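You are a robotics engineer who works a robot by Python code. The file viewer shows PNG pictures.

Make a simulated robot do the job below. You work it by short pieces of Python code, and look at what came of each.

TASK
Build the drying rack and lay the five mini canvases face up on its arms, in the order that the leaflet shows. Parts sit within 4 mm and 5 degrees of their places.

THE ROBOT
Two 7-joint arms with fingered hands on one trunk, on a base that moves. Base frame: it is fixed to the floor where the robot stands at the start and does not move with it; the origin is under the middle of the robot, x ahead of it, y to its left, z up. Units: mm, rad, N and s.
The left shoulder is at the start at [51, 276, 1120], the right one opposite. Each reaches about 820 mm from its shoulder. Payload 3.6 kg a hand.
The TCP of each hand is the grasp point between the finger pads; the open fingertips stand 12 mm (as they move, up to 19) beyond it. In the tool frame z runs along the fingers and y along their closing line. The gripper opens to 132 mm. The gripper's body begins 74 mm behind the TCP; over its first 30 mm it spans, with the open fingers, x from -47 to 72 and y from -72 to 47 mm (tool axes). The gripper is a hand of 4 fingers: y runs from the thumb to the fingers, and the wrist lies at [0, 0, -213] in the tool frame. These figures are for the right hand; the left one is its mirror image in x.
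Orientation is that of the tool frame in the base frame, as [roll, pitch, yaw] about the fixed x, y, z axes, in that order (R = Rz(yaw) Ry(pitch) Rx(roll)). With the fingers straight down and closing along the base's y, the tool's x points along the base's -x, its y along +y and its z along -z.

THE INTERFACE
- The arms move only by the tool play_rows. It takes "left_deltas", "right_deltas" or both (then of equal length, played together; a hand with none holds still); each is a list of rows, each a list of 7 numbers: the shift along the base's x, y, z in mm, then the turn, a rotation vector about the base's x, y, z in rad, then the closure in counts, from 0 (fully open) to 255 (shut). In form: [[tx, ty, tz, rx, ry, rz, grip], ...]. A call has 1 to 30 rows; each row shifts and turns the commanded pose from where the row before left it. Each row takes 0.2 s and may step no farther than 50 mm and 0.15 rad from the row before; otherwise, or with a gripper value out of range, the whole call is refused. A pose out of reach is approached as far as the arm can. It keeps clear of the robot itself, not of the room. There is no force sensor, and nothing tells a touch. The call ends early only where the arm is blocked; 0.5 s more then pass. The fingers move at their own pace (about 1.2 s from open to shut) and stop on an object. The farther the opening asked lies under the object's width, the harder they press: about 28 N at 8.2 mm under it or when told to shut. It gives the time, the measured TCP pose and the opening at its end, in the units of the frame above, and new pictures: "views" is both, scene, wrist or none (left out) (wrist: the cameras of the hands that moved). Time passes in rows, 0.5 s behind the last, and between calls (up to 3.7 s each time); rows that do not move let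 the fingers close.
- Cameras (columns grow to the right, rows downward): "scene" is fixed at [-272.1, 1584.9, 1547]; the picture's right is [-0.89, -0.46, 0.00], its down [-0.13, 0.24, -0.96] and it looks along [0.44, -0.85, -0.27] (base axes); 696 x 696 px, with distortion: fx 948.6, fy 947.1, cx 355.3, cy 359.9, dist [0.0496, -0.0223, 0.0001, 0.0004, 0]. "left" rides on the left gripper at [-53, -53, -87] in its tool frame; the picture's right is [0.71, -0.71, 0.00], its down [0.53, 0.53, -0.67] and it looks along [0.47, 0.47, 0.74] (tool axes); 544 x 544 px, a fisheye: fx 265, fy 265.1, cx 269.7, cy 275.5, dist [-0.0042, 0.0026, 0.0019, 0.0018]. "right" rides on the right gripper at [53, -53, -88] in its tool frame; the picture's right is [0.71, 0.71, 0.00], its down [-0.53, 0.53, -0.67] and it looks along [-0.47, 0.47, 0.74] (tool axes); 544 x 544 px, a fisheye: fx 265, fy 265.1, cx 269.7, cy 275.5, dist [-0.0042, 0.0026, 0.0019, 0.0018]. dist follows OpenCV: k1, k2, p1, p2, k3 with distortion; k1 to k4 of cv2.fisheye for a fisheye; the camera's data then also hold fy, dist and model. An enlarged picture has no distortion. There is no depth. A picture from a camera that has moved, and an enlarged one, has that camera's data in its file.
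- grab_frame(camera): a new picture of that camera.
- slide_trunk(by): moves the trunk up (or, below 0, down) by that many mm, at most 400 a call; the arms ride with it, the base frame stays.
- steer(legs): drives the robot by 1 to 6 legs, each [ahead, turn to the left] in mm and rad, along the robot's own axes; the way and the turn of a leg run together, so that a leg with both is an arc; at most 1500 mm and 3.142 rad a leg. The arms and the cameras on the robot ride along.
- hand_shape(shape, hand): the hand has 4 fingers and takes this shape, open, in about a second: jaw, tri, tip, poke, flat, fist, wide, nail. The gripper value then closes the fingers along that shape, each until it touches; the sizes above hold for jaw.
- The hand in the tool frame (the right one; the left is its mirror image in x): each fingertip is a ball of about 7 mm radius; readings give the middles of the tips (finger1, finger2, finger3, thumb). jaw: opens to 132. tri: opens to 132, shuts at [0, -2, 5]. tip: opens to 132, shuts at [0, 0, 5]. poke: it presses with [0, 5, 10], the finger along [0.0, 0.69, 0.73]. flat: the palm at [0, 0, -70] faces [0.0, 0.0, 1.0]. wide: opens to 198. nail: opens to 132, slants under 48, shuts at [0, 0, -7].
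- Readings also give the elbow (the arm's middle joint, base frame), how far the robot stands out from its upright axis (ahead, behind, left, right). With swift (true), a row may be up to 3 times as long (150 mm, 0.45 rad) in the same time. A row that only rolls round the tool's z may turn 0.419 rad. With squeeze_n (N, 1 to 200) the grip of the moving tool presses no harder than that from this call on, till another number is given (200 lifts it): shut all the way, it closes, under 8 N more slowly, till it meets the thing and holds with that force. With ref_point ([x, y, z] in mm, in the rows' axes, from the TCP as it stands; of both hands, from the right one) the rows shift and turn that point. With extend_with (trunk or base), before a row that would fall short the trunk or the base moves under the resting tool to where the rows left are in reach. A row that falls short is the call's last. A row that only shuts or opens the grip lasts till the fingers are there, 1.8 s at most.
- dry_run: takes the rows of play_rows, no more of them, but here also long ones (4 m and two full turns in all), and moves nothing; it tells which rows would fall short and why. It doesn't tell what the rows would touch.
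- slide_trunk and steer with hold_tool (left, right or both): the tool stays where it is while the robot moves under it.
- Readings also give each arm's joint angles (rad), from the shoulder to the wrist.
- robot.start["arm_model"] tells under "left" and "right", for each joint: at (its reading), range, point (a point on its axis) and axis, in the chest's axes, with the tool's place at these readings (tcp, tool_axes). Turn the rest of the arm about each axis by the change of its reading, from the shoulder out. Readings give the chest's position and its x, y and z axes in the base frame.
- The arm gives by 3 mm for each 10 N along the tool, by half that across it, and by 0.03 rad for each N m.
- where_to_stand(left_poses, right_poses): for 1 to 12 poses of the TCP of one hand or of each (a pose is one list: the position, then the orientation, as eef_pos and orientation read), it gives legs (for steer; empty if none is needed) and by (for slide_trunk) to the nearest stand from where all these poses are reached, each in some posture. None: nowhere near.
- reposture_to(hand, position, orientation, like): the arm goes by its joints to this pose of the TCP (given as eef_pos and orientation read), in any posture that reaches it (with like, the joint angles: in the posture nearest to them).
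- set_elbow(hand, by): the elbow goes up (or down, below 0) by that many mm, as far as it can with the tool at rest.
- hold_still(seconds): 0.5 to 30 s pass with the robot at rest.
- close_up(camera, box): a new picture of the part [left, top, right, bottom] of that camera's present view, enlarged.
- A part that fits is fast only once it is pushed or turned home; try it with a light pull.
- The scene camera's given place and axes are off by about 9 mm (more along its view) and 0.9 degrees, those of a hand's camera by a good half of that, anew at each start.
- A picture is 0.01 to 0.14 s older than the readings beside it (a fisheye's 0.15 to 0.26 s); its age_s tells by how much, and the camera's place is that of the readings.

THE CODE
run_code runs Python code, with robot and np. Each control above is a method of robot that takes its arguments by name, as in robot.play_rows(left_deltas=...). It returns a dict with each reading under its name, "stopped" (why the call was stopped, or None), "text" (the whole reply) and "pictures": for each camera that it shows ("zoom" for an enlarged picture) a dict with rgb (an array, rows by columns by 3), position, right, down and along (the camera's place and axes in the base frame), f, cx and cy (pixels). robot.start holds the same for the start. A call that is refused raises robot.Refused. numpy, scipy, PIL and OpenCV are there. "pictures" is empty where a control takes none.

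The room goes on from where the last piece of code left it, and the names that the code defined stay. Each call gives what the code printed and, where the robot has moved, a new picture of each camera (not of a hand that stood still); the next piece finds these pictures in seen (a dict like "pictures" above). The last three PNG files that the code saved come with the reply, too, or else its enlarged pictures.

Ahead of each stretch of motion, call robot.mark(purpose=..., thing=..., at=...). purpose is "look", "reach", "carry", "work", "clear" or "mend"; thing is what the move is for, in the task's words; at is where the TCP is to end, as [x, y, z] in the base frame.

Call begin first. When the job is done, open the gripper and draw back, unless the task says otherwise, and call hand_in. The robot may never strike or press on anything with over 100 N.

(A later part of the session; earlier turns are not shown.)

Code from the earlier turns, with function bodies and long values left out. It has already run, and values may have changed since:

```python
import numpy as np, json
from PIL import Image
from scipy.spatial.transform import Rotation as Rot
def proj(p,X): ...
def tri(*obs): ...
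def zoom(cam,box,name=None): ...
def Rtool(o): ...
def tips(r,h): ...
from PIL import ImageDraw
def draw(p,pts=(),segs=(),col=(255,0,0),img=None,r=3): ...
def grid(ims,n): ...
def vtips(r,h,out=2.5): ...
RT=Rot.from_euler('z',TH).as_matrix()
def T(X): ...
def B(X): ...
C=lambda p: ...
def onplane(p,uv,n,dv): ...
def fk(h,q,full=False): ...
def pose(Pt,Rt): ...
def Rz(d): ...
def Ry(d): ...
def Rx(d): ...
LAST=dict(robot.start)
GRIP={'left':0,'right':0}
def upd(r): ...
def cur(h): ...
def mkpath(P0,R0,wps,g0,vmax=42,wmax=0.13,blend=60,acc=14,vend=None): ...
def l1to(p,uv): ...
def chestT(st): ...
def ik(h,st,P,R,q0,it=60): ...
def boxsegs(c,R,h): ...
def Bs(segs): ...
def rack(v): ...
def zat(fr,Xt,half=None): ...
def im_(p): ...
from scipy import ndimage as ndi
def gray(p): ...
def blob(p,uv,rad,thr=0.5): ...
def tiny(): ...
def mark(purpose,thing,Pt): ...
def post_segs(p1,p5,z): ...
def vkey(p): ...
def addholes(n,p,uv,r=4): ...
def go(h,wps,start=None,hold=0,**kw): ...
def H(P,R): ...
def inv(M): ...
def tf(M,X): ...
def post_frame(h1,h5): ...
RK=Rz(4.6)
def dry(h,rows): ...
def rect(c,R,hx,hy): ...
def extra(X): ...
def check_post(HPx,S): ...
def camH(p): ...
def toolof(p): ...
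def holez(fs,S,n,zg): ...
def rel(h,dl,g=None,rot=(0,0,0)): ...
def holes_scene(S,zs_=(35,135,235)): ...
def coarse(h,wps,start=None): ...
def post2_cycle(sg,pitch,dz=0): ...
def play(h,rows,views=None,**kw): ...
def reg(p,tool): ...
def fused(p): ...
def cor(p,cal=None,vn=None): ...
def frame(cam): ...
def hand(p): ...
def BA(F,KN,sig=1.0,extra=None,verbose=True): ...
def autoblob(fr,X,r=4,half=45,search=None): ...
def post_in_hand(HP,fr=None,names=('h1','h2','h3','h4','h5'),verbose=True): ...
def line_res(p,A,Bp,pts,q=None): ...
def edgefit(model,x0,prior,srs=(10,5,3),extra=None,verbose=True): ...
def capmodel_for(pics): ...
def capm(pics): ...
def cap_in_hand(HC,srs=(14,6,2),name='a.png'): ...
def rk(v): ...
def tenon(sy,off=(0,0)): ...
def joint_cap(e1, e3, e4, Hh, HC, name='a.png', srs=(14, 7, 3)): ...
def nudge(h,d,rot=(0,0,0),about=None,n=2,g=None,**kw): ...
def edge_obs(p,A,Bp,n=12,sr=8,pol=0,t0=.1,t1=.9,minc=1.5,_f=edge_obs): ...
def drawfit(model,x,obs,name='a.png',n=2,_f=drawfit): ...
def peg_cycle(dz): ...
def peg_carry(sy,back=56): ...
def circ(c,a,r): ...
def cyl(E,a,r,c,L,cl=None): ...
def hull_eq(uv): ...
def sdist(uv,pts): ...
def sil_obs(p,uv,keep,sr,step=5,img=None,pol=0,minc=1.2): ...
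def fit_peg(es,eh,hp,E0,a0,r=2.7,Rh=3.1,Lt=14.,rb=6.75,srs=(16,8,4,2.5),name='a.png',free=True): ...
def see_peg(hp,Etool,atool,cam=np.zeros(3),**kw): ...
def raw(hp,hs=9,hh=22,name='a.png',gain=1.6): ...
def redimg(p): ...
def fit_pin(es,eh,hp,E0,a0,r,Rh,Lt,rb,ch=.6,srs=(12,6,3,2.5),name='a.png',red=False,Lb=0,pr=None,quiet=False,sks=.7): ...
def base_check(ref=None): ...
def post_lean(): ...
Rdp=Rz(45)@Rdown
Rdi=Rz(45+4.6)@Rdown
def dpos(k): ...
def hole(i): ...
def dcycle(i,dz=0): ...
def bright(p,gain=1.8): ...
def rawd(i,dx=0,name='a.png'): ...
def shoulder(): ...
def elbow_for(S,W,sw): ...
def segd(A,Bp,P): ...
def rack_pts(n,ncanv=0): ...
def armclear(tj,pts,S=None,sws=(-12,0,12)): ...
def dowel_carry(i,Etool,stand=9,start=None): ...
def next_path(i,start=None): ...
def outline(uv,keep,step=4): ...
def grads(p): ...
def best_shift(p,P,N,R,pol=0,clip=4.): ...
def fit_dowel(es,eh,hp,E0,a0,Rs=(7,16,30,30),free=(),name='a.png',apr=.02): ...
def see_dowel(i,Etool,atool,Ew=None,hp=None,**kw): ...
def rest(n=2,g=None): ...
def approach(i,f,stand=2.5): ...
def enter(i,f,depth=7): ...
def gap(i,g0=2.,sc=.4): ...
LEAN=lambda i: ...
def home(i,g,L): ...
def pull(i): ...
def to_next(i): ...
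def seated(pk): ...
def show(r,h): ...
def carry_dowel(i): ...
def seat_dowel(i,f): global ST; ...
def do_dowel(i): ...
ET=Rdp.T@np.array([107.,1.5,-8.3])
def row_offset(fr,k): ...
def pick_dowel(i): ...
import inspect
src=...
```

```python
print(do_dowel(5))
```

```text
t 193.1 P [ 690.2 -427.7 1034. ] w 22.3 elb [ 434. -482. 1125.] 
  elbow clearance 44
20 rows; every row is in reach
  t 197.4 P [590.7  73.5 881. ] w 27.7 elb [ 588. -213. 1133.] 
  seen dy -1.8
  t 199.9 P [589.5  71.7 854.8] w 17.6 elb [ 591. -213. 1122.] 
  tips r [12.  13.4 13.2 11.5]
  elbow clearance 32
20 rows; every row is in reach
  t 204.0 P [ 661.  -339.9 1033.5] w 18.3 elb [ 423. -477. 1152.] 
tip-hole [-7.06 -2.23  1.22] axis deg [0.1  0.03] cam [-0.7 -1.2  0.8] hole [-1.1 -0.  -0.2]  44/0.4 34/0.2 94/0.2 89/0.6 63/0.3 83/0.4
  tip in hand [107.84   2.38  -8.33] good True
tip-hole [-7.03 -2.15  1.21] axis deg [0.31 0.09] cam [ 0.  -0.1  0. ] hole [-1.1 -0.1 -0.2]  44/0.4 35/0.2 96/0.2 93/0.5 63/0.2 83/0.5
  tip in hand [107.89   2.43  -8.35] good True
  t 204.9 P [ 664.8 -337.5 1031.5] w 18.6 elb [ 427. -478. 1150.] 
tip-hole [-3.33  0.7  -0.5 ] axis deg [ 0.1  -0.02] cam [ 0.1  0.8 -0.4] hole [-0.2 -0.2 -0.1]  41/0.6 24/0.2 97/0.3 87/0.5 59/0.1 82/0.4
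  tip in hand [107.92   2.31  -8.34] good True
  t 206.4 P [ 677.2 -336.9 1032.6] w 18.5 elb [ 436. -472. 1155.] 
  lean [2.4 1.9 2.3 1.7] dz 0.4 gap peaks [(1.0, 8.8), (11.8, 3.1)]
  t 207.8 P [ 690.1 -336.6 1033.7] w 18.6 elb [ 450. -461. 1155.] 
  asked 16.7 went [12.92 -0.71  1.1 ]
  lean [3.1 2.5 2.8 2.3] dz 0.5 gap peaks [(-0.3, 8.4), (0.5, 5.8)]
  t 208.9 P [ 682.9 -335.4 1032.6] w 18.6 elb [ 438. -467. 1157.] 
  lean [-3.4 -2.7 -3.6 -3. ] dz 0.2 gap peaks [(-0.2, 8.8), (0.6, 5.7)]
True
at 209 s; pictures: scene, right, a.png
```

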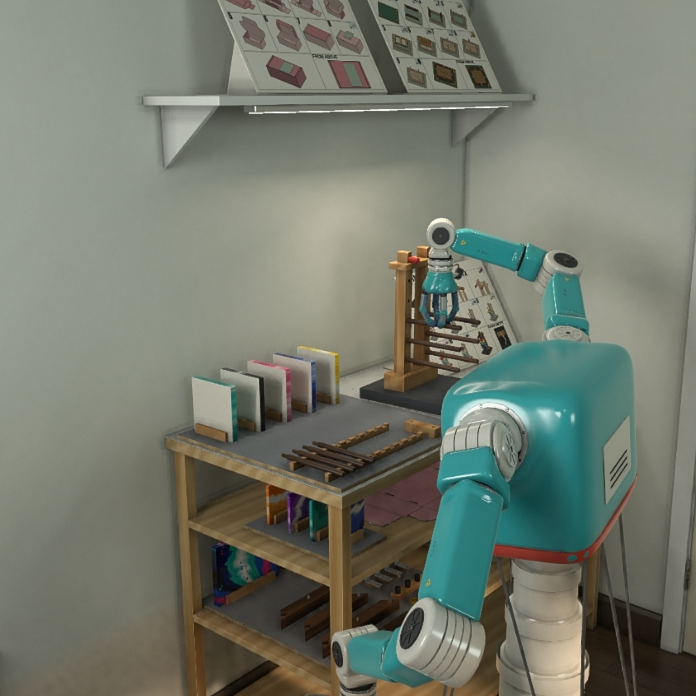

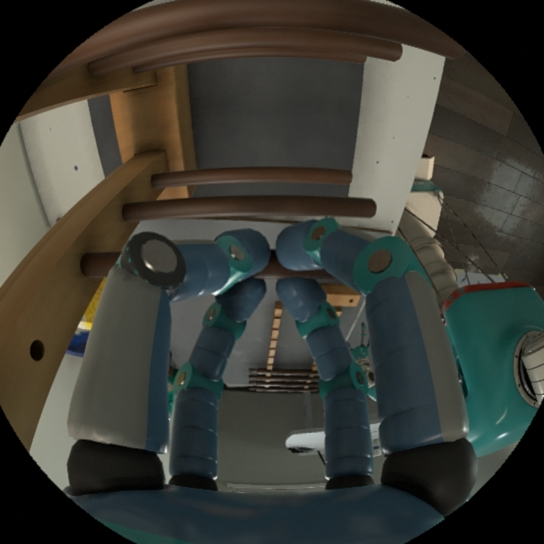

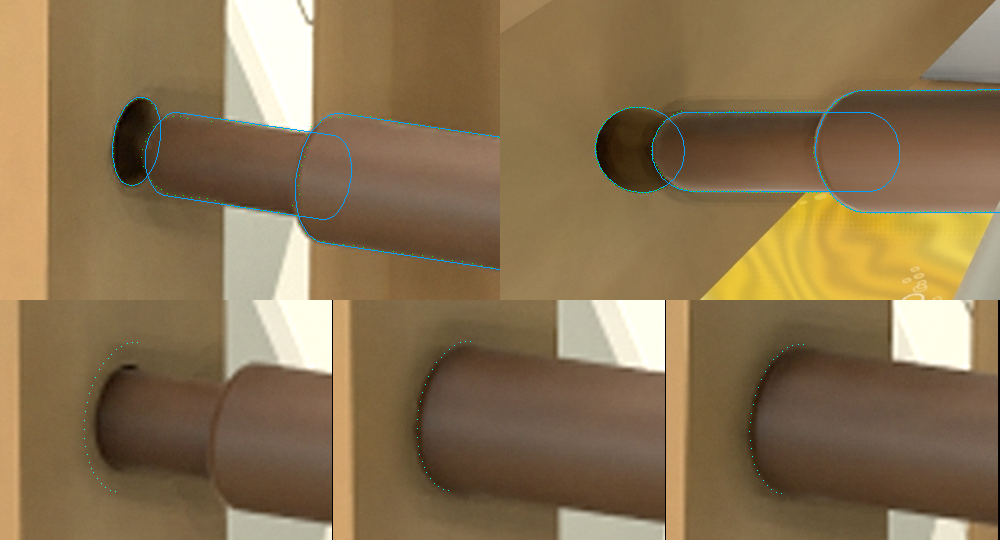

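```python
print(do_dowel(6))
```

```text
t 209.6 P [ 682.3 -335.3 1032.6] w 23.1 elb [ 438. -469. 1156.] 
  elbow clearance 50
20 rows; every row is in reach
  t 213.9 P [589.9 102.7 882.6] w 27.3 elb [ 580. -184. 1136.] 
  seen dy 0.5
  t 216.1 P [591.2 102.5 852.8] w 19.2 elb [ 586. -183. 1122.] 
  tips r [12.3 14.3 12.3 11.8]
  elbow clearance 67
25 rows; every row is in reach
  t 221.6 P [ 664.3 -429.2 1083.6] w 18.8 elb [ 405. -477. 1178.] 
tip-hole [-8.54 -0.3   2.56] axis deg [ 0.24 -0.2 ] cam [ 0.9 -0.6  1.3] hole [-2.3 -0.1 -0.2]  44/0.3 36/0.3 95/0.4 87/0.9 75/0.2 79/0.2
  tip in hand [106.05   2.06  -7.67] good True
tip-hole [-10.14   0.1    2.67] axis deg [ 0.25 -0.22] cam [-0.2  0.3  0.1] hole [-0.9 -0.3 -0.2]  44/0.3 14/0.7 94/0.4 98/1.0 23/0.8 84/0.2
  tip in hand [106.06   2.01  -7.68] good True
  t 222.9 P [ 673.7 -426.9 1081.1] w 18.9 elb [ 410. -474. 1179.] 
tip-hole [-1.84 -0.71  0.34] axis deg [ 0.46 -0.11] cam [ 0.5 -0.4 -0.3] hole [-1.1  0.2 -0.7]  40/0.4 17/0.6 89/0.4 86/0.6 50/0.3 84/0.5
  tip in hand [105.99   2.12  -7.57] good True
  t 224.4 P [ 683.4 -425.7 1081.9] w 18.8 elb [ 421. -467. 1184.] 
  lean [3.4 2.9 3.2 2.7] dz 0.2 gap peaks [(0.9, 7.3), (11.3, 3.2), (12.6, 8.5)]
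  t 225.9 P [ 698.1 -425.5 1081.7] w 18.9 elb [ 434. -457. 1187.] 
  asked 17.5 went [14.68 -0.97 -0.2 ]
  lean [4.5 3.8 4.3 3.1] dz 0.3 gap peaks [(-0.2, 8.8), (0.6, 5.0)]
  t 227.0 P [ 690.8 -425.6 1080.5] w 18.5 elb [ 425. -462. 1183.] 
  lean [-4.  -3.4 -4.1 -3.5] dz -0.0 gap peaks [(-0.2, 7.3), (0.6, 5.1)]
True
at 227 s; pictures: scene, right, a.png
```

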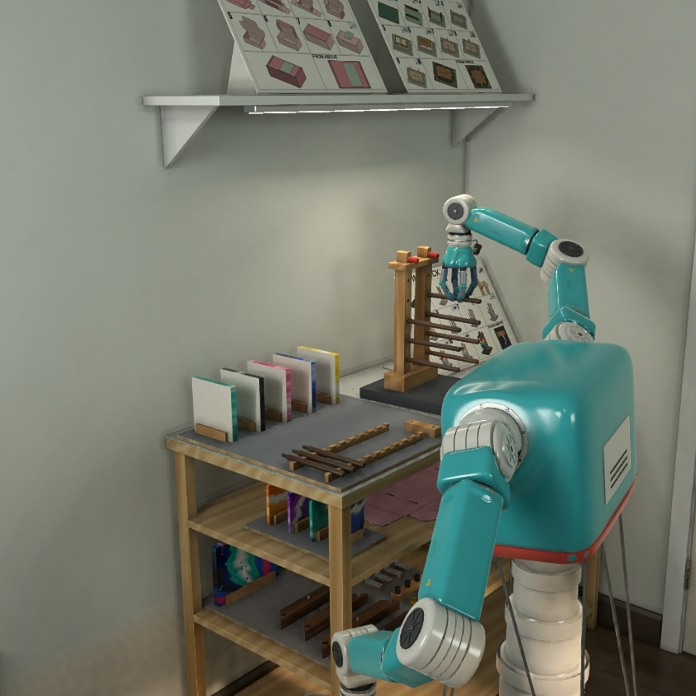

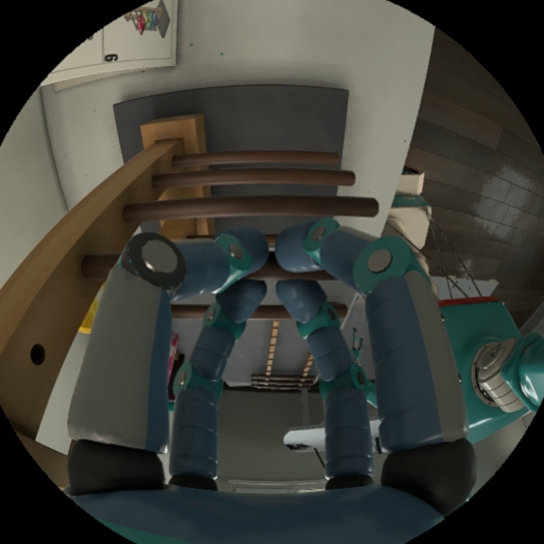

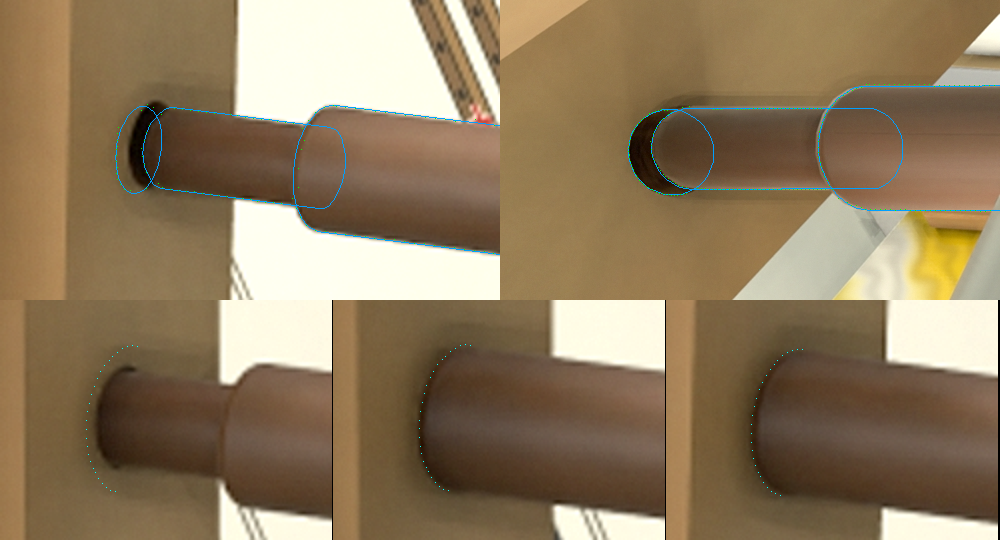

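```python
print([LEAN(i) for i in range(10)])
```

```text
[1.0725, 1.0725, 2.0475, 2.0475, 3.0225, 3.0225, 3.9975, 3.9975, 4.9725, 4.9725]
at 227 s; pictures: none, as the robot has not moved
```

```python
def lean_at(i,fs=None):
    hp=hole0(i); fs=fs or frame('scene'); p=zat(fs,hp+RK@[-15,0,0],20); q=cor(p); ax=RK[:,0]; off=[]
    for yy in (15,-15):
        for z0,z1 in ((10,24),(-24,-10)):
            A,Bp=hp+RK@[0,yy,z0],hp+RK@[0,yy,z1]; pts=edge_obs(p,A,Bp,sr=34,n=6,minc=.8)
            if len(pts): off.append(np.median(line_res(p,A,Bp,pts)))
    sc_=np.linalg.norm(proj(q,B(hp+ax))[0]-proj(q,B(hp))[0])
    return np.array([-o/sc_ for o in off])
hole0=hole
_see0=see_dowel
def see_dowel(i,Etool,atool,Ew=None,hp=None,**kw):
    if hp is None:
        l=lean_at(i); L=float(np.median(l)) if len(l) else 0.; print('  post lean',l.round(1))
        hp=hole0(i)+RK[:,0]*np.clip(L,-LEAN(i)-.5,LEAN(i)+.5)
    return _see0(i,Etool,atool,Ew=Ew,hp=hp,**kw)
print(lean_at(7), lean_at(9))
print(do_dowel(7))
```

```text
[-2.69 -2.41 -2.87 -2.48] [-3.26 -2.94 -3.42 -3.05]
  t 227.7 P [ 688.7 -426.2 1082. ] w 25.4 elb [ 424. -463. 1182.] 
  elbow clearance 77
23 rows; every row is in reach
  t 232.5 P [589.8 135.1 881. ] w 26.0 elb [ 537. -126. 1211.] 
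  seen dy -2.0
  t 234.7 P [591.4 133.4 854.9] w 15.7 elb [ 543. -121. 1200.] 
  tips r [11.8 14.1 13.8 11.7]
  elbow clearance 63
23 rows; every row is in reach
  t 239.8 P [ 659.1 -339.  1082.8] w 15.8 elb [ 415. -461. 1196.] 
  post lean [-2.2 -2.  -2.4 -2. ]
tip-hole [-9.72 -1.39 -2.78] axis deg [-0.38 -1.68] cam [-0.3 -0.6  1.2] hole [-0.1  0.1 -0.1]  42/0.5 35/0.3 94/0.4 81/0.7 89/0.2 65/0.1
  tip in hand [105.26   1.7  -11.06] good True
  post lean [-2.2 -2.  -2.4 -2. ]
tip-hole [-9.97 -1.17 -2.93] axis deg [-0.1  -1.75] cam [ 0.  -0.2  0.2] hole [-0. -0. -0.]  41/0.5 35/0.3 91/0.3 90/0.7 93/0.2 82/0.3
  tip in hand [105.1    1.98 -11.29] good True
STOP at stand-off
False
at 240 s; pictures: scene, right, a.png
```

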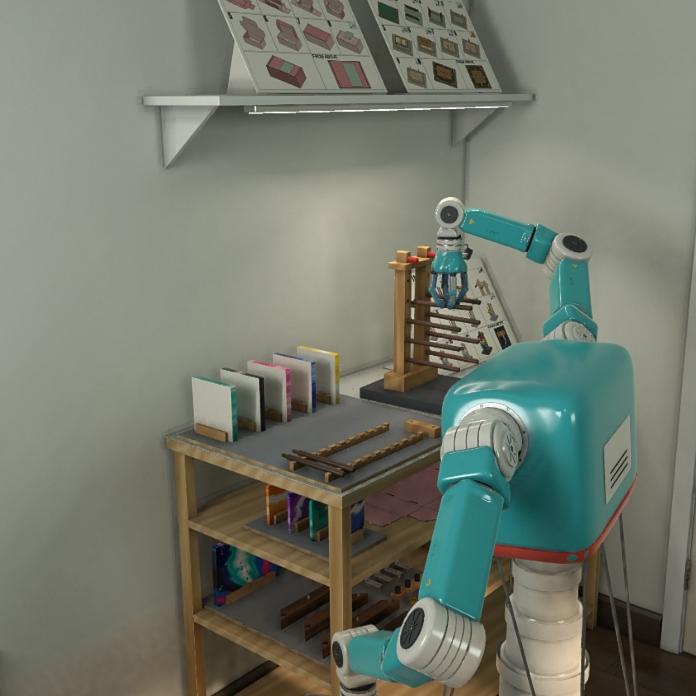

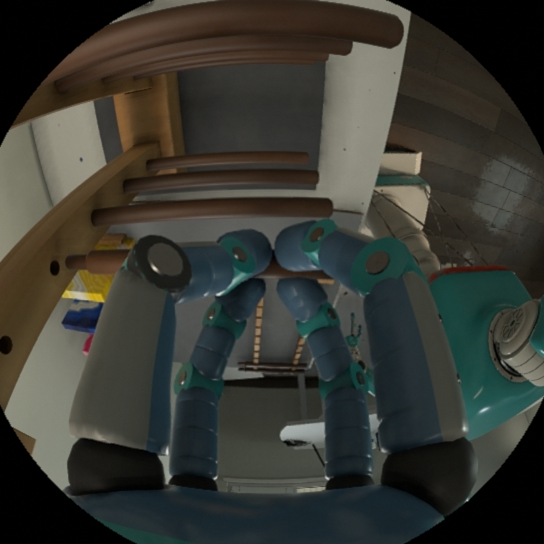

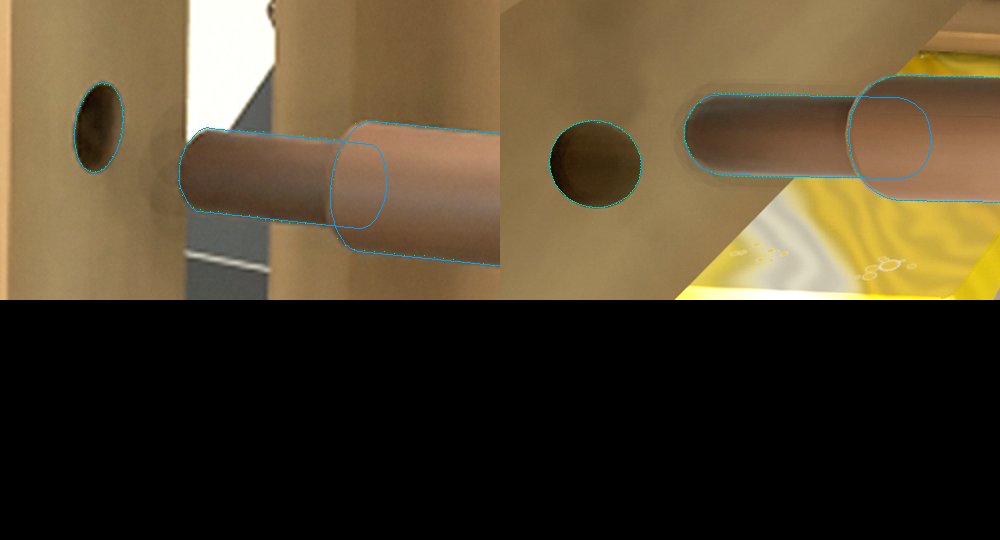

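```python
def approach(i,f,stand=2.5):
    d=f['d']; mv=np.array([-stand-d[0],-d[1],-d[2]]); ay,az=np.degrees((RK.T@f['a'])[1:])
    rot=[0,az if abs(az)>1.1 else 0,-ay if abs(ay)>1.1 else 0]
    play('right',nudge('right',mv,rot=rot,about=f['E'],n=2)+rest(),views='none')
    return see_dowel(i,f['Etool'],f['atool'],Ew=f['E']+RK@mv,Rs=(6,12,22,8),apr=.008)
src=inspect.getsource(seat_dowel).replace("np.abs(ang).max()>1.6","np.abs(ang).max()>3.0")
exec(src)
print(seat_dowel(7,ST['f']))
```

```text
t 241.1 P [ 666.1 -339.3 1082.8] w 15.7 elb [ 419. -460. 1197.] 
  post lean [-2.2 -2.  -2.4 -2. ]
tip-hole [-1.75 -0.03  0.29] axis deg [-0.1   0.11] cam [0.9 0.1 0.2] hole [-0.  -0.1  0. ]  38/0.5 22/0.1 93/0.4 86/0.7 47/0.1 85/0.3
  tip in hand [104.95   1.83 -11.18] good True
  t 242.6 P [ 677.6 -336.9 1083.3] w 15.6 elb [ 425. -453. 1200.] 
  lean [3.  2.4 2.7 2.2] dz 0.3 gap peaks [(1.0, 9.5), (12.1, 2.9), (13.1, 5.1)]
  t 244.1 P [ 692.8 -334.9 1082. ] w 15.4 elb [ 434. -441. 1205.] 
  asked 18.5 went [15.35  0.74 -1.3 ]
  lean [4.1 3.5 4.  3.2] dz 0.2 gap peaks [(-0.4, 7.6), (0.4, 5.5)]
  t 245.2 P [ 684.1 -336.5 1083.5] w 15.0 elb [ 425. -453. 1201.] 
  lean [-4.3 -3.6 -4.5 -3.8] dz -0.0 gap peaks [(-0.2, 9.0), (0.5, 5.2)]
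True
at 245 s; pictures: scene, right, a.png
```

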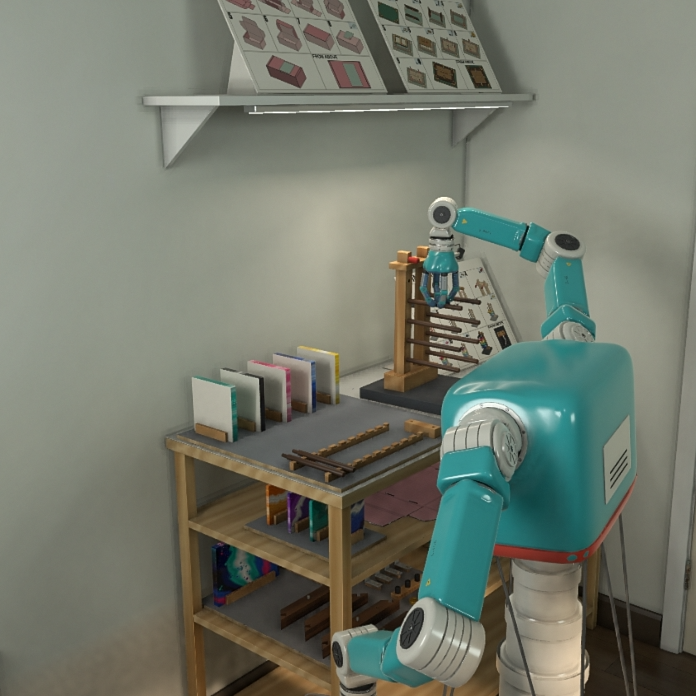

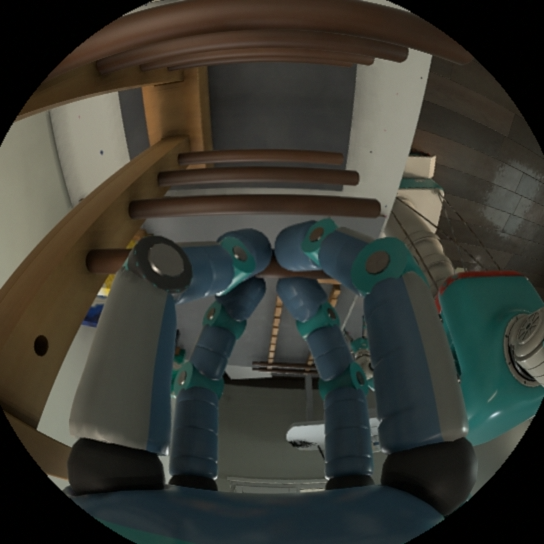

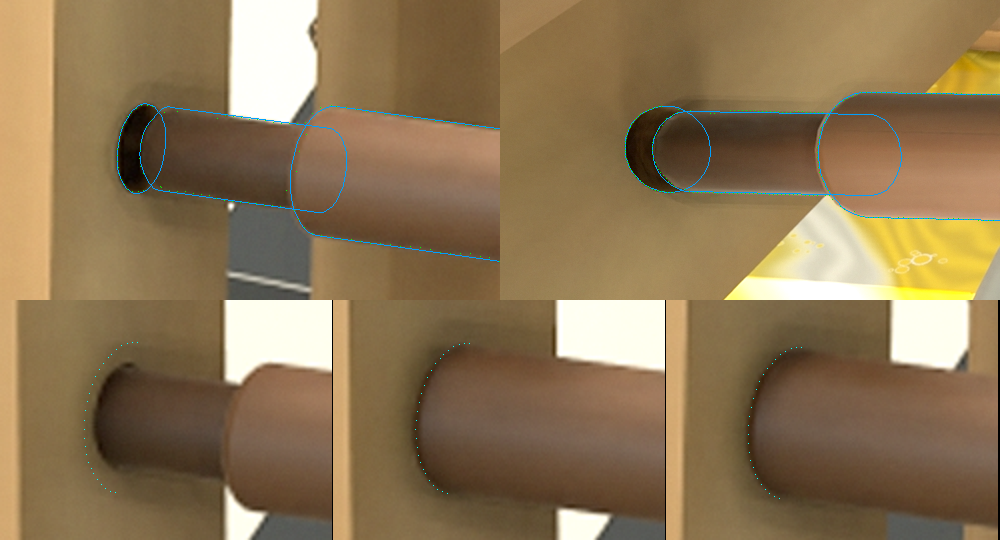

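```python
P,R=cur('right')
def test(wps_rows):
    r=robot.dry_run(right_deltas=wps_rows[:30]); return r['text']
def sparse(tj,step=3):
    pts=tj[step-1::step]+([tj[-1]] if len(tj)%step else []); return pts
def dry_poses(poses,h='right'):
    P0,R0=cur(h); rows=[]
    for p,R in poses:
        rows.append([*map(float,B(p-P0)),*map(float,RT@Rot.from_matrix(R@R0.T).as_rotvec()),int(GRIP[h])]); P0,R0=p,R
    r=robot.dry_run(**{h+'_deltas':rows}); t=r['text'].split('\n'); print(len(rows),'rows;',' '.join(x for x in t if 'fingertips' not in x)); return 'every row is in reach' in r['text']
r1,t1=next_path(8); G=dpos(8)+[0,0,7.5]
r2,t2=dowel_carry(8,ET,start=(G,Rdp)); end8=t2[-1][0]+RK@[33,0,0]
r3,t3=next_path(9,start=(end8-RK@[8,0,0],Rdi)); G9=dpos(9)+[0,0,7.5]
r4,t4=dowel_carry(9,ET,start=(G9,Rdp)); end9=t4[-1][0]+RK@[33,0,0]
print([len(x) for x in (r1,r2,r3,r4)])
dry_poses(sparse(t1,4)+[(G,Rdp)]+sparse(t2,3)+[(end8,Rdi)]+sparse(t3,3))
dry_poses(sparse(t1,5)+[(G9,Rdp)]+sparse(t4,2)+[(end9,Rdi),(end9+[0,0,45],Rdi)])
print(armclear(t1,rack_pts(8)),armclear(t2,rack_pts(8)),armclear(t3,rack_pts(9)),armclear(t4,rack_pts(9)))
print(LAST['right_joints'] if 'right_joints' in LAST else [k for k in LAST])
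```

```text
[21, 25, 24, 23]
25 rows; every row is in reach
20 rows; every row is in reach
(42, 9, -12, [565.0, -299.0, 1157.0]) (57, 12, -12, [551.0, -320.0, 1173.0]) (75, 10, -12, [546.0, -311.0, 1189.0]) (57, 12, -12, [556.0, -306.0, 1173.0])
['stopped', 'text', 'clock', 'left_eef_pos', 'left_orientation', 'left_gripper_width', 'left_shape', 'left_fingertips', 'left_joint angles', 'left_elbow', 'right_eef_pos', 'right_orientation', 'right_gripper_width', 'right_shape', 'right_fingertips', 'right_joint angles', 'right_elbow', 'trunk travel left (down, up)', 'robot x, y, heading', 'stands out', 'chest position', 'chest axes', 'pictures', 'arm_model', "left joints allow a turn about the tool's z of", "right joints allow a turn about the tool's z of", 'right hand out of reach, approached as far as the arm can']
at 245 s; pictures: scene
```

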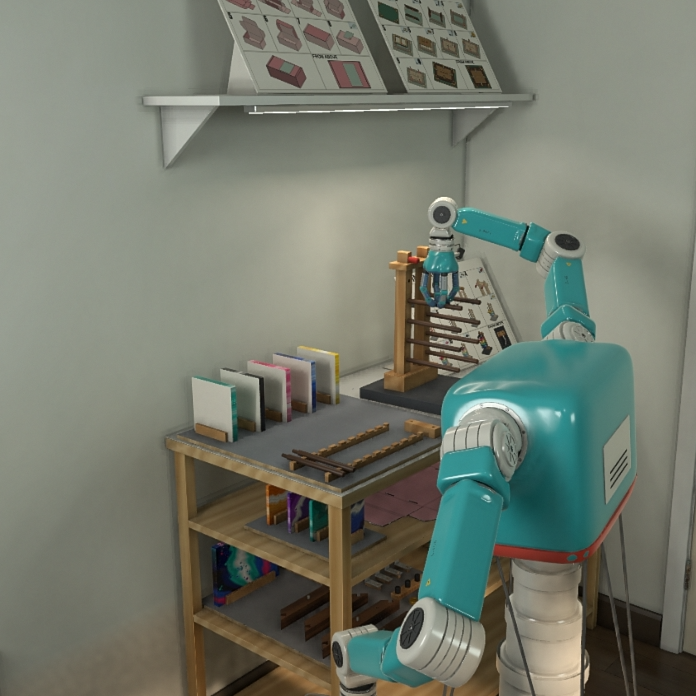

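```python
print(do_dowel(8))
```

```text
t 245.9 P [ 683.  -335.2 1081.5] w 19.5 elb [ 425. -453. 1201.] 
  elbow clearance 40
21 rows; every row is in reach
  t 250.5 P [590.2 165.  882.9] w 27.8 elb [ 531.  -99. 1200.] 
  seen dy -2.4
  t 252.7 P [591.3 164.7 854.8] w 17.9 elb [ 539.  -97. 1184.] 
  tips r [14.4 12.7 13.5 14.2]
  elbow clearance 56
27 rows; every row is in reach
  t 258.6 P [ 665.5 -430.3 1133.1] w 17.2 elb [ 405. -447. 1221.] 
  post lean [-3.8 -3.3 -4.  -3.5]
tip-hole [-7.01 -3.66  1.08] axis deg [-0.61 -0.1 ] cam [-0.4 -1.4  1.5] hole [-0.   0.1 -0. ]  42/0.2 36/0.3 92/0.4 90/1.1 62/0.2 80/0.7
  tip in hand [106.83   1.32  -8.37] good True
  post lean [-3.8 -3.3 -4.  -3.5]
tip-hole [-7.06 -3.73  1.09] axis deg [-0.71 -0.11] cam [-0.4 -0.2  0.1] hole [-0.1  0.1 -0.1]  40/0.2 33/0.2 90/0.3 79/1.2 61/0.3 83/0.5
  tip in hand [107.12   1.42  -8.58] good True
  t 259.9 P [ 668.4 -426.7 1131.9] w 17.0 elb [ 406. -449. 1221.] 
  post lean [-3.7 -3.3 -4.  -3.5]
tip-hole [-2.16  0.27 -0.48] axis deg [-0.73 -0.21] cam [ 0.  -0.1 -0. ] hole [-0.1 -0.1 -0. ]  40/0.4 21/0.3 84/0.3 70/1.0 55/0.3 76/0.5
  tip in hand [107.46   1.65  -8.96] good True
  t 261.4 P [ 682.  -425.5 1133.9] w 16.8 elb [ 422. -439. 1226.] 
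  lean [3.1 2.7 2.9 2.5] dz 0.4 gap peaks [(1.0, 9.4)]
STOP: not entered?
False
at 261 s; pictures: scene, right, a.png
```

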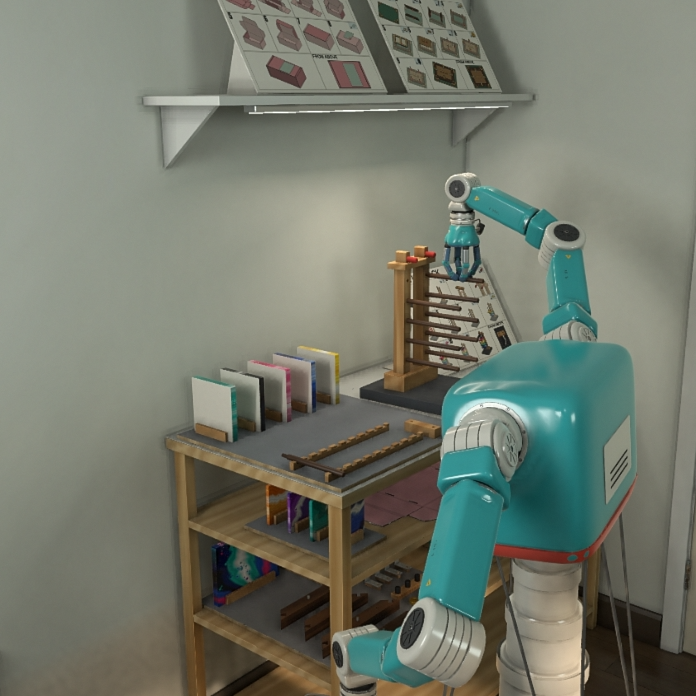

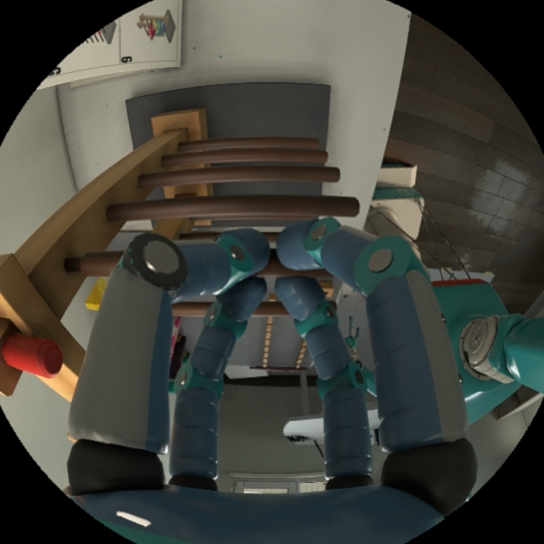

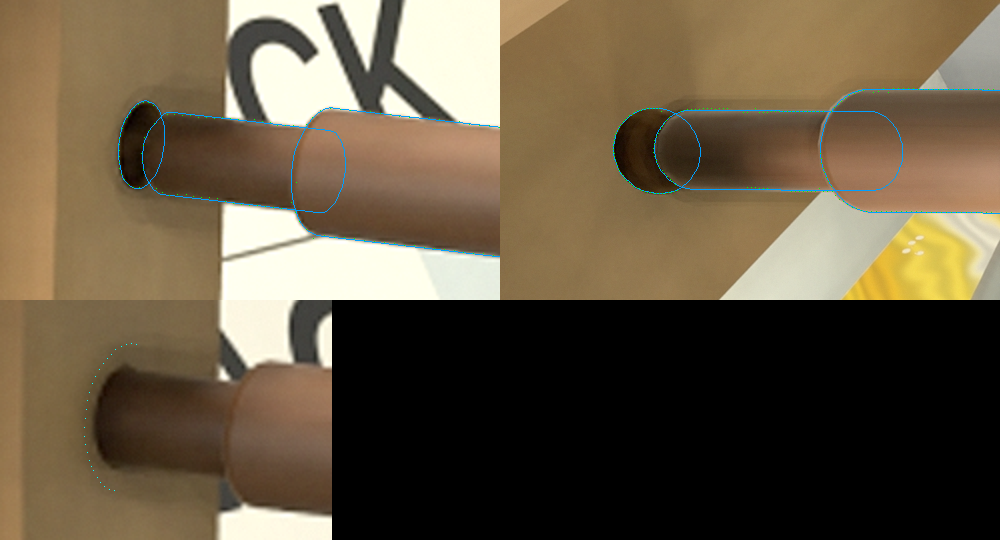

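```python
pk,L,i1=home(8,13.1,2.8)
ims=[i1]
if seated(pk):
    pk,L,i2=pull(8); ims.append(i2); print(seated(pk))
grid(ims,2).save('a.png')
```

```text
t 262.9 P [ 699.5 -425.3 1133.7] w 16.8 elb [ 435. -425. 1229.] 
  asked 19.3 went [17.45 -1.28 -0.2 ]
  lean [5.3 4.5 5.1 4.4] dz 0.5 gap peaks [(-0.3, 11.0), (0.5, 4.0)]
  t 264.0 P [ 688.4 -424.6 1133.2] w 16.8 elb [ 422. -435. 1225.] 
  lean [ 5.6 -4.9  7.2] dz 0.1 gap peaks [(10.7, 10.4), (11.4, 4.5)]
False
at 264 s; pictures: scene, right, a.png
```

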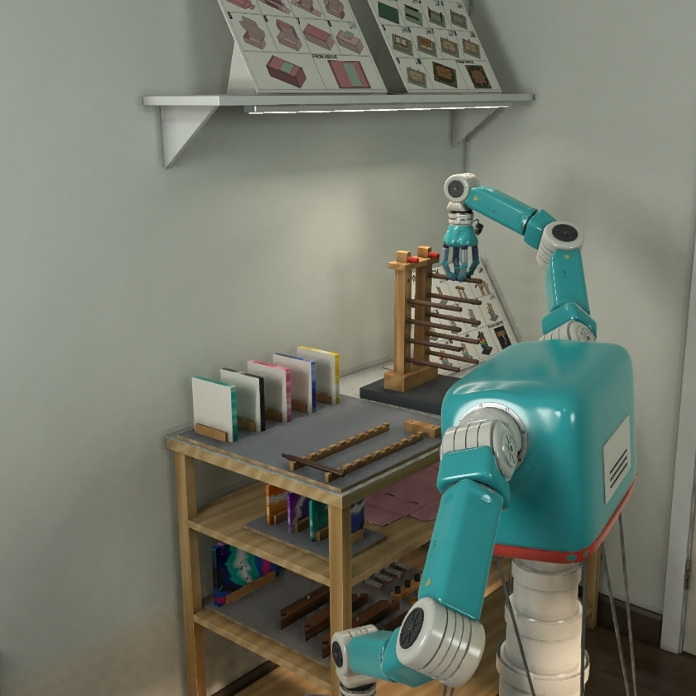

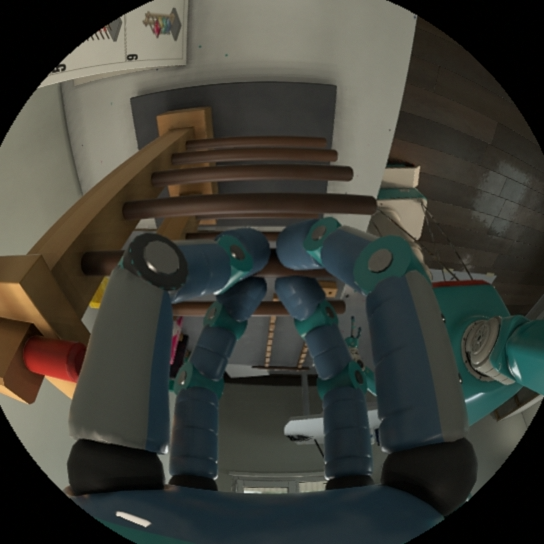

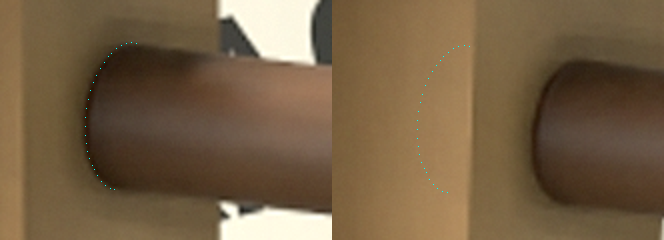

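```python
src=inspect.getsource(gap).replace("def gap(i,g0=2.,sc=.4):","def gap(i,g0=2.,sc=.4,L0=1.5):").replace("[1.5,yy,z0]","[L0,yy,z0]").replace("[1.5,yy,z1]","[L0,yy,z1]").replace("[1.5-o/sc_","[L0-o/sc_")
exec(src)
def pull(i):
    play('right',nudge('right',[-(6+2*LEAN(i)),0,0],n=3),views='none'); return gap(i,1,L0=-3)
def lean_at(i,fs=None,L0=-2.5):
    hp=hole0(i); fs=fs or frame('scene'); p=zat(fs,hp+RK@[-15,0,0],20); q=cor(p); ax=RK[:,0]; off=[]
    for yy in (15,-15):
        for z0,z1 in ((10,24),(-24,-10)):
            A,Bp=hp+RK@[L0,yy,z0],hp+RK@[L0,yy,z1]; pts=edge_obs(p,A,Bp,sr=34,n=6,minc=.8)
            if len(pts): off.append(np.median(line_res(p,A,Bp,pts)))
    sc_=np.linalg.norm(proj(q,B(hp+ax))[0]-proj(q,B(hp))[0])
    return np.array([L0-o/sc_ for o in off])
pk,L,im=gap(8,1,L0=-3); print(seated(pk))
if seated(pk): print(do_dowel(9))
```

```text
lean [-5.6 -4.9 -5.7 -5. ] dz 0.1 gap peaks [(-0.2, 10.4), (0.6, 4.5)]
True
  t 264.7 P [ 687.5 -425.  1133.5] w 21.8 elb [ 424. -436. 1226.] 
  elbow clearance 74
25 rows; every row is in reach
  t 269.9 P [588.6 195.1 880.1] w 25.6 elb [ 506.  -57. 1201.] 
  seen dy -3.9
CHECK
False
at 270 s; pictures: scene, right, a.png
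```

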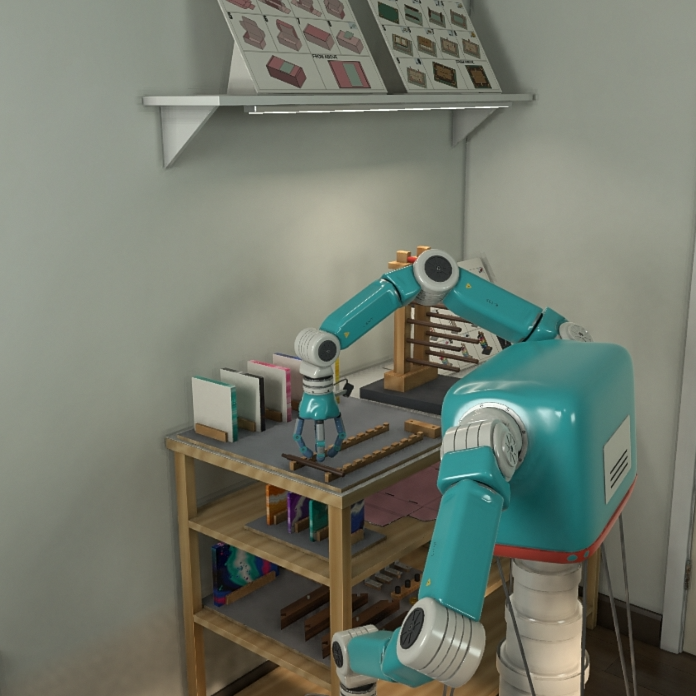

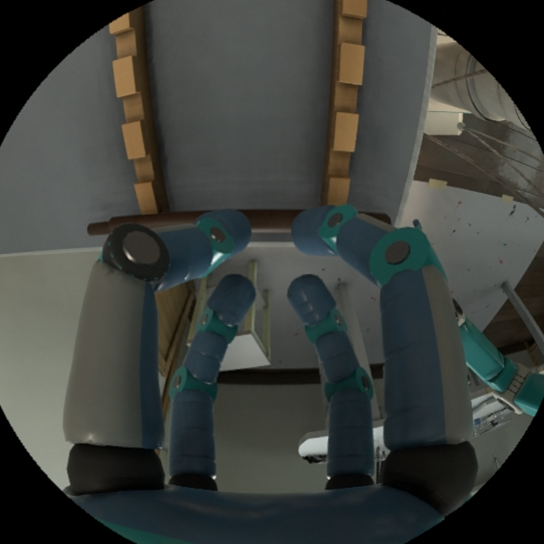

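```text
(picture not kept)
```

```python
fr=frame('right'); print(row_offset(fr,9), hand(fr)[:3,3], cur('right')[0], dpos(9))
p=zat(fr,dpos(9),110); q=cor(p); im=bright(p,1.5); d=ImageDraw.Draw(im)
for s in (-6,6):
    uv=proj(q,B(np.array([dpos(9)+[x,s*.74,s*.67] for x in np.linspace(-70,85,12)]))); d.line([tuple(v) for v in uv],fill=(0,255,255))
im.save('a.png')
```

```text
-3.9 [588.53 194.84 880.54] [588.62 195.1  880.1 ] [590.   196.26 846.5 ]
at 270 s; pictures: a.png
```

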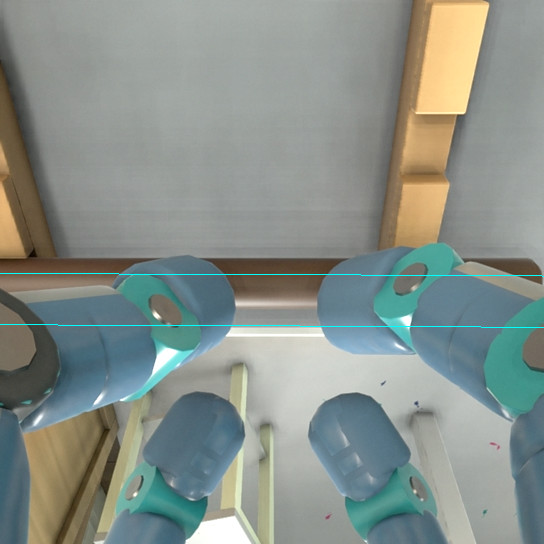

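```python
P0,R0=cur('right'); G=dpos(9)+[0,-3.2,7.5]
mark('reach','arm 10',G)
rows,tj=mkpath(P0,R0,[(G+[0,0,18],Rdp,197),(G,Rdp,197)],204,vmax=10,acc=6,vend=5,blend=4)
r=play('right',rows+[rel('right',[0,0,0],g=255)],views='none'); t=np.array(LAST['right_fingertips']); rr=np.hypot(t[:,0],t[:,1]); print('  tips r',rr.round(1))
if 11.8<rr.mean()<14.5 and not r.get('bad'):
    f=carry_dowel(9)
    print(f is not None and seat_dowel(9,f))
```

```text
t 272.4 P [591.  195.6 855.1] w 16.7 elb [ 514.  -57. 1191.] 
  tips r [10.7 14.1 14.1  9.6]
  elbow clearance 57
25 rows; every row is in reach
  t 277.9 P [ 660.4 -341.1 1134. ] w 15.3 elb [ 418. -440. 1225.] 
  post lean [-3.3 -3.1 -3.5 -3.2]
tip-hole [-6.5  -1.73 -2.44] axis deg [-0.37 -1.85] cam [-0.6 -0.7  0.6] hole [-0.2  0.1 -0.1]  43/0.6 35/0.4 95/0.3 63/0.7 87/0.2 63/0.2
  tip in hand [106.66   2.68 -11.97] good True
  post lean [-3.4 -3.1 -3.5 -3.2]
tip-hole [-6.77 -1.54 -2.7 ] axis deg [-0.26 -2.01] cam [-0.5 -0.6  0.6] hole [-0.  -0.1  0. ]  45/0.3 33/0.3 97/0.3 91/0.5 90/0.3 79/0.7
  tip in hand [107.01   3.23 -12.72] good True
  t 279.2 P [ 663.9 -338.1 1132.1] w 15.2 elb [ 417. -441. 1224.] 
  post lean [-3.5 -3.1 -3.6 -3.3]
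tip-hole [-2.24  0.11 -0.07] axis deg [-0.33 -0.26] cam [-0.6 -0.4  0.6] hole [ 0.1 -0.2  0.1]  38/0.7 23/0.3 95/0.3 91/0.7 50/0.3 76/0.9
  tip in hand [107.79   3.62 -13.39] good True
  t 280.7 P [ 677.4 -337.9 1133.9] w 15.2 elb [ 423. -436. 1229.] 
  lean [3.3 2.9 3.1 2.7] dz 0.5 gap peaks [(1.0, 10.2), (12.3, 3.7), (13.3, 4.5), (14.0, 3.2)]
  t 282.2 P [ 692.  -337.2 1134.6] w 14.7 elb [ 438. -423. 1232.] 
  asked 19.3 went [14.61 -0.47  0.7 ]
  lean [5.1 4.4 4.9 4.2] dz 0.6 gap peaks [(-0.3, 12.0), (0.5, 6.5)]
  t 283.3 P [ 682.1 -338.2 1132.8] w 14.7 elb [ 426. -434. 1230.] 
  lean [-6.1 -5.3 -6.2 -5.5] dz 0.4 gap peaks [(-0.1, 12.2), (0.6, 6.1)]
True
at 283 s; pictures: scene, right, a.png
```

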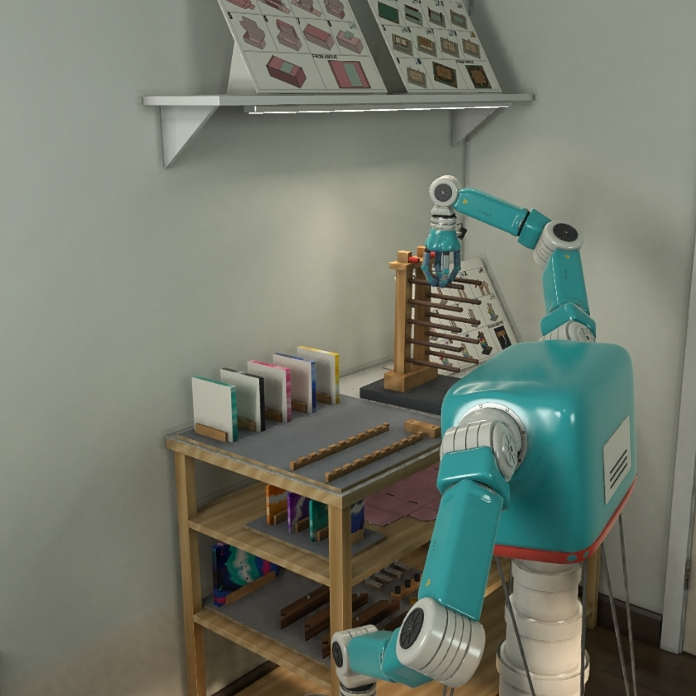

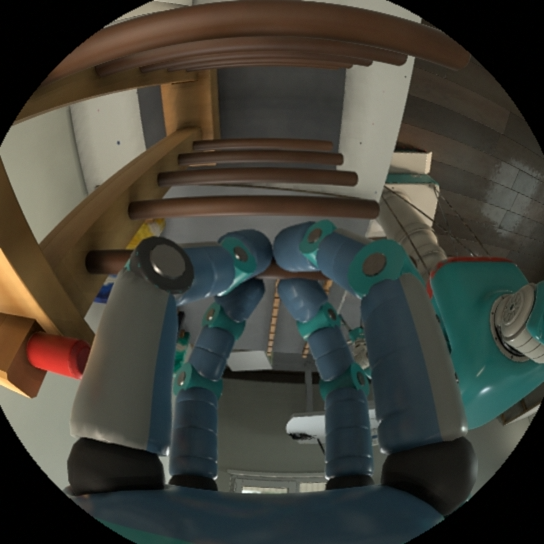

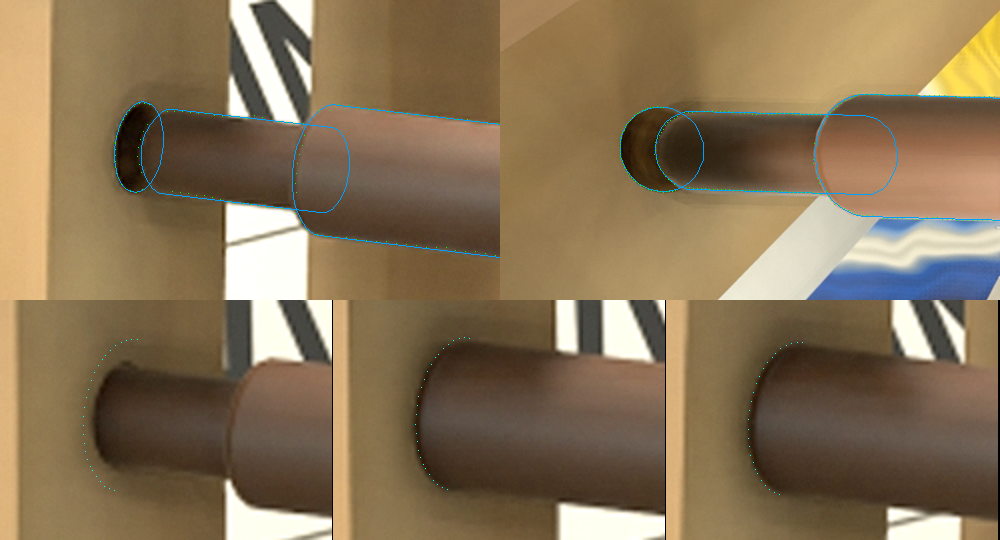

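```python
import os
print([ (f,Image.open(f).size) for f in os.listdir('.') if f.endswith('.png')])
for n in ('l1','l2','LF','LF2'):
    p=globals()[n]; print(n,type(p), (p['rgb'].shape, T(p['position']).round(), p['f']) if isinstance(p,dict) else len(p))
print(os.getcwd())
Image.open('leaf.png').save('a.png'); Image.open('leaf2.png').save('b.png')
```

```text
[('l1.png', (696, 696)), ('za.png', (696, 696)), ('leaf2.png', (1640, 840)), ('z6.png', (544, 544)), ('z9.png', (544, 544)), ('leaf.png', (1600, 1200)), ('a.png', (1000, 540)), ('c.png', (1088, 544)), ('zh.png', (696, 696)), ('zf.png', (696, 696)), ('zg.png', (544, 544)), ('z8.png', (544, 544)), ('z3.png', (696, 696)), ('z1.png', (696, 696)), ('ze.png', (544, 544)), ('zi.png', (544, 544)), ('z4.png', (696, 696)), ('zd.png', (544, 544)), ('z5.png', (696, 696)), ('z7.png', (544, 544)), ('z2.png', (696, 696)), ('zs.png', (696, 696)), ('zc.png', (696, 696)), ('zb.png', (544, 544)), ('b.png', (1088, 360))]
l1 <class 'dict'> ((696, 696, 3), array([-611., 1487., 1547.]), 5073.9)
l2 <class 'dict'> ((696, 696, 3), array([-611., 1487., 1547.]), 5685.6)
LF <class 'list'> 2
LF2 <class 'list'> 3
/workdir/runs/start0
at 283 s; pictures: a.png, b.png
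```

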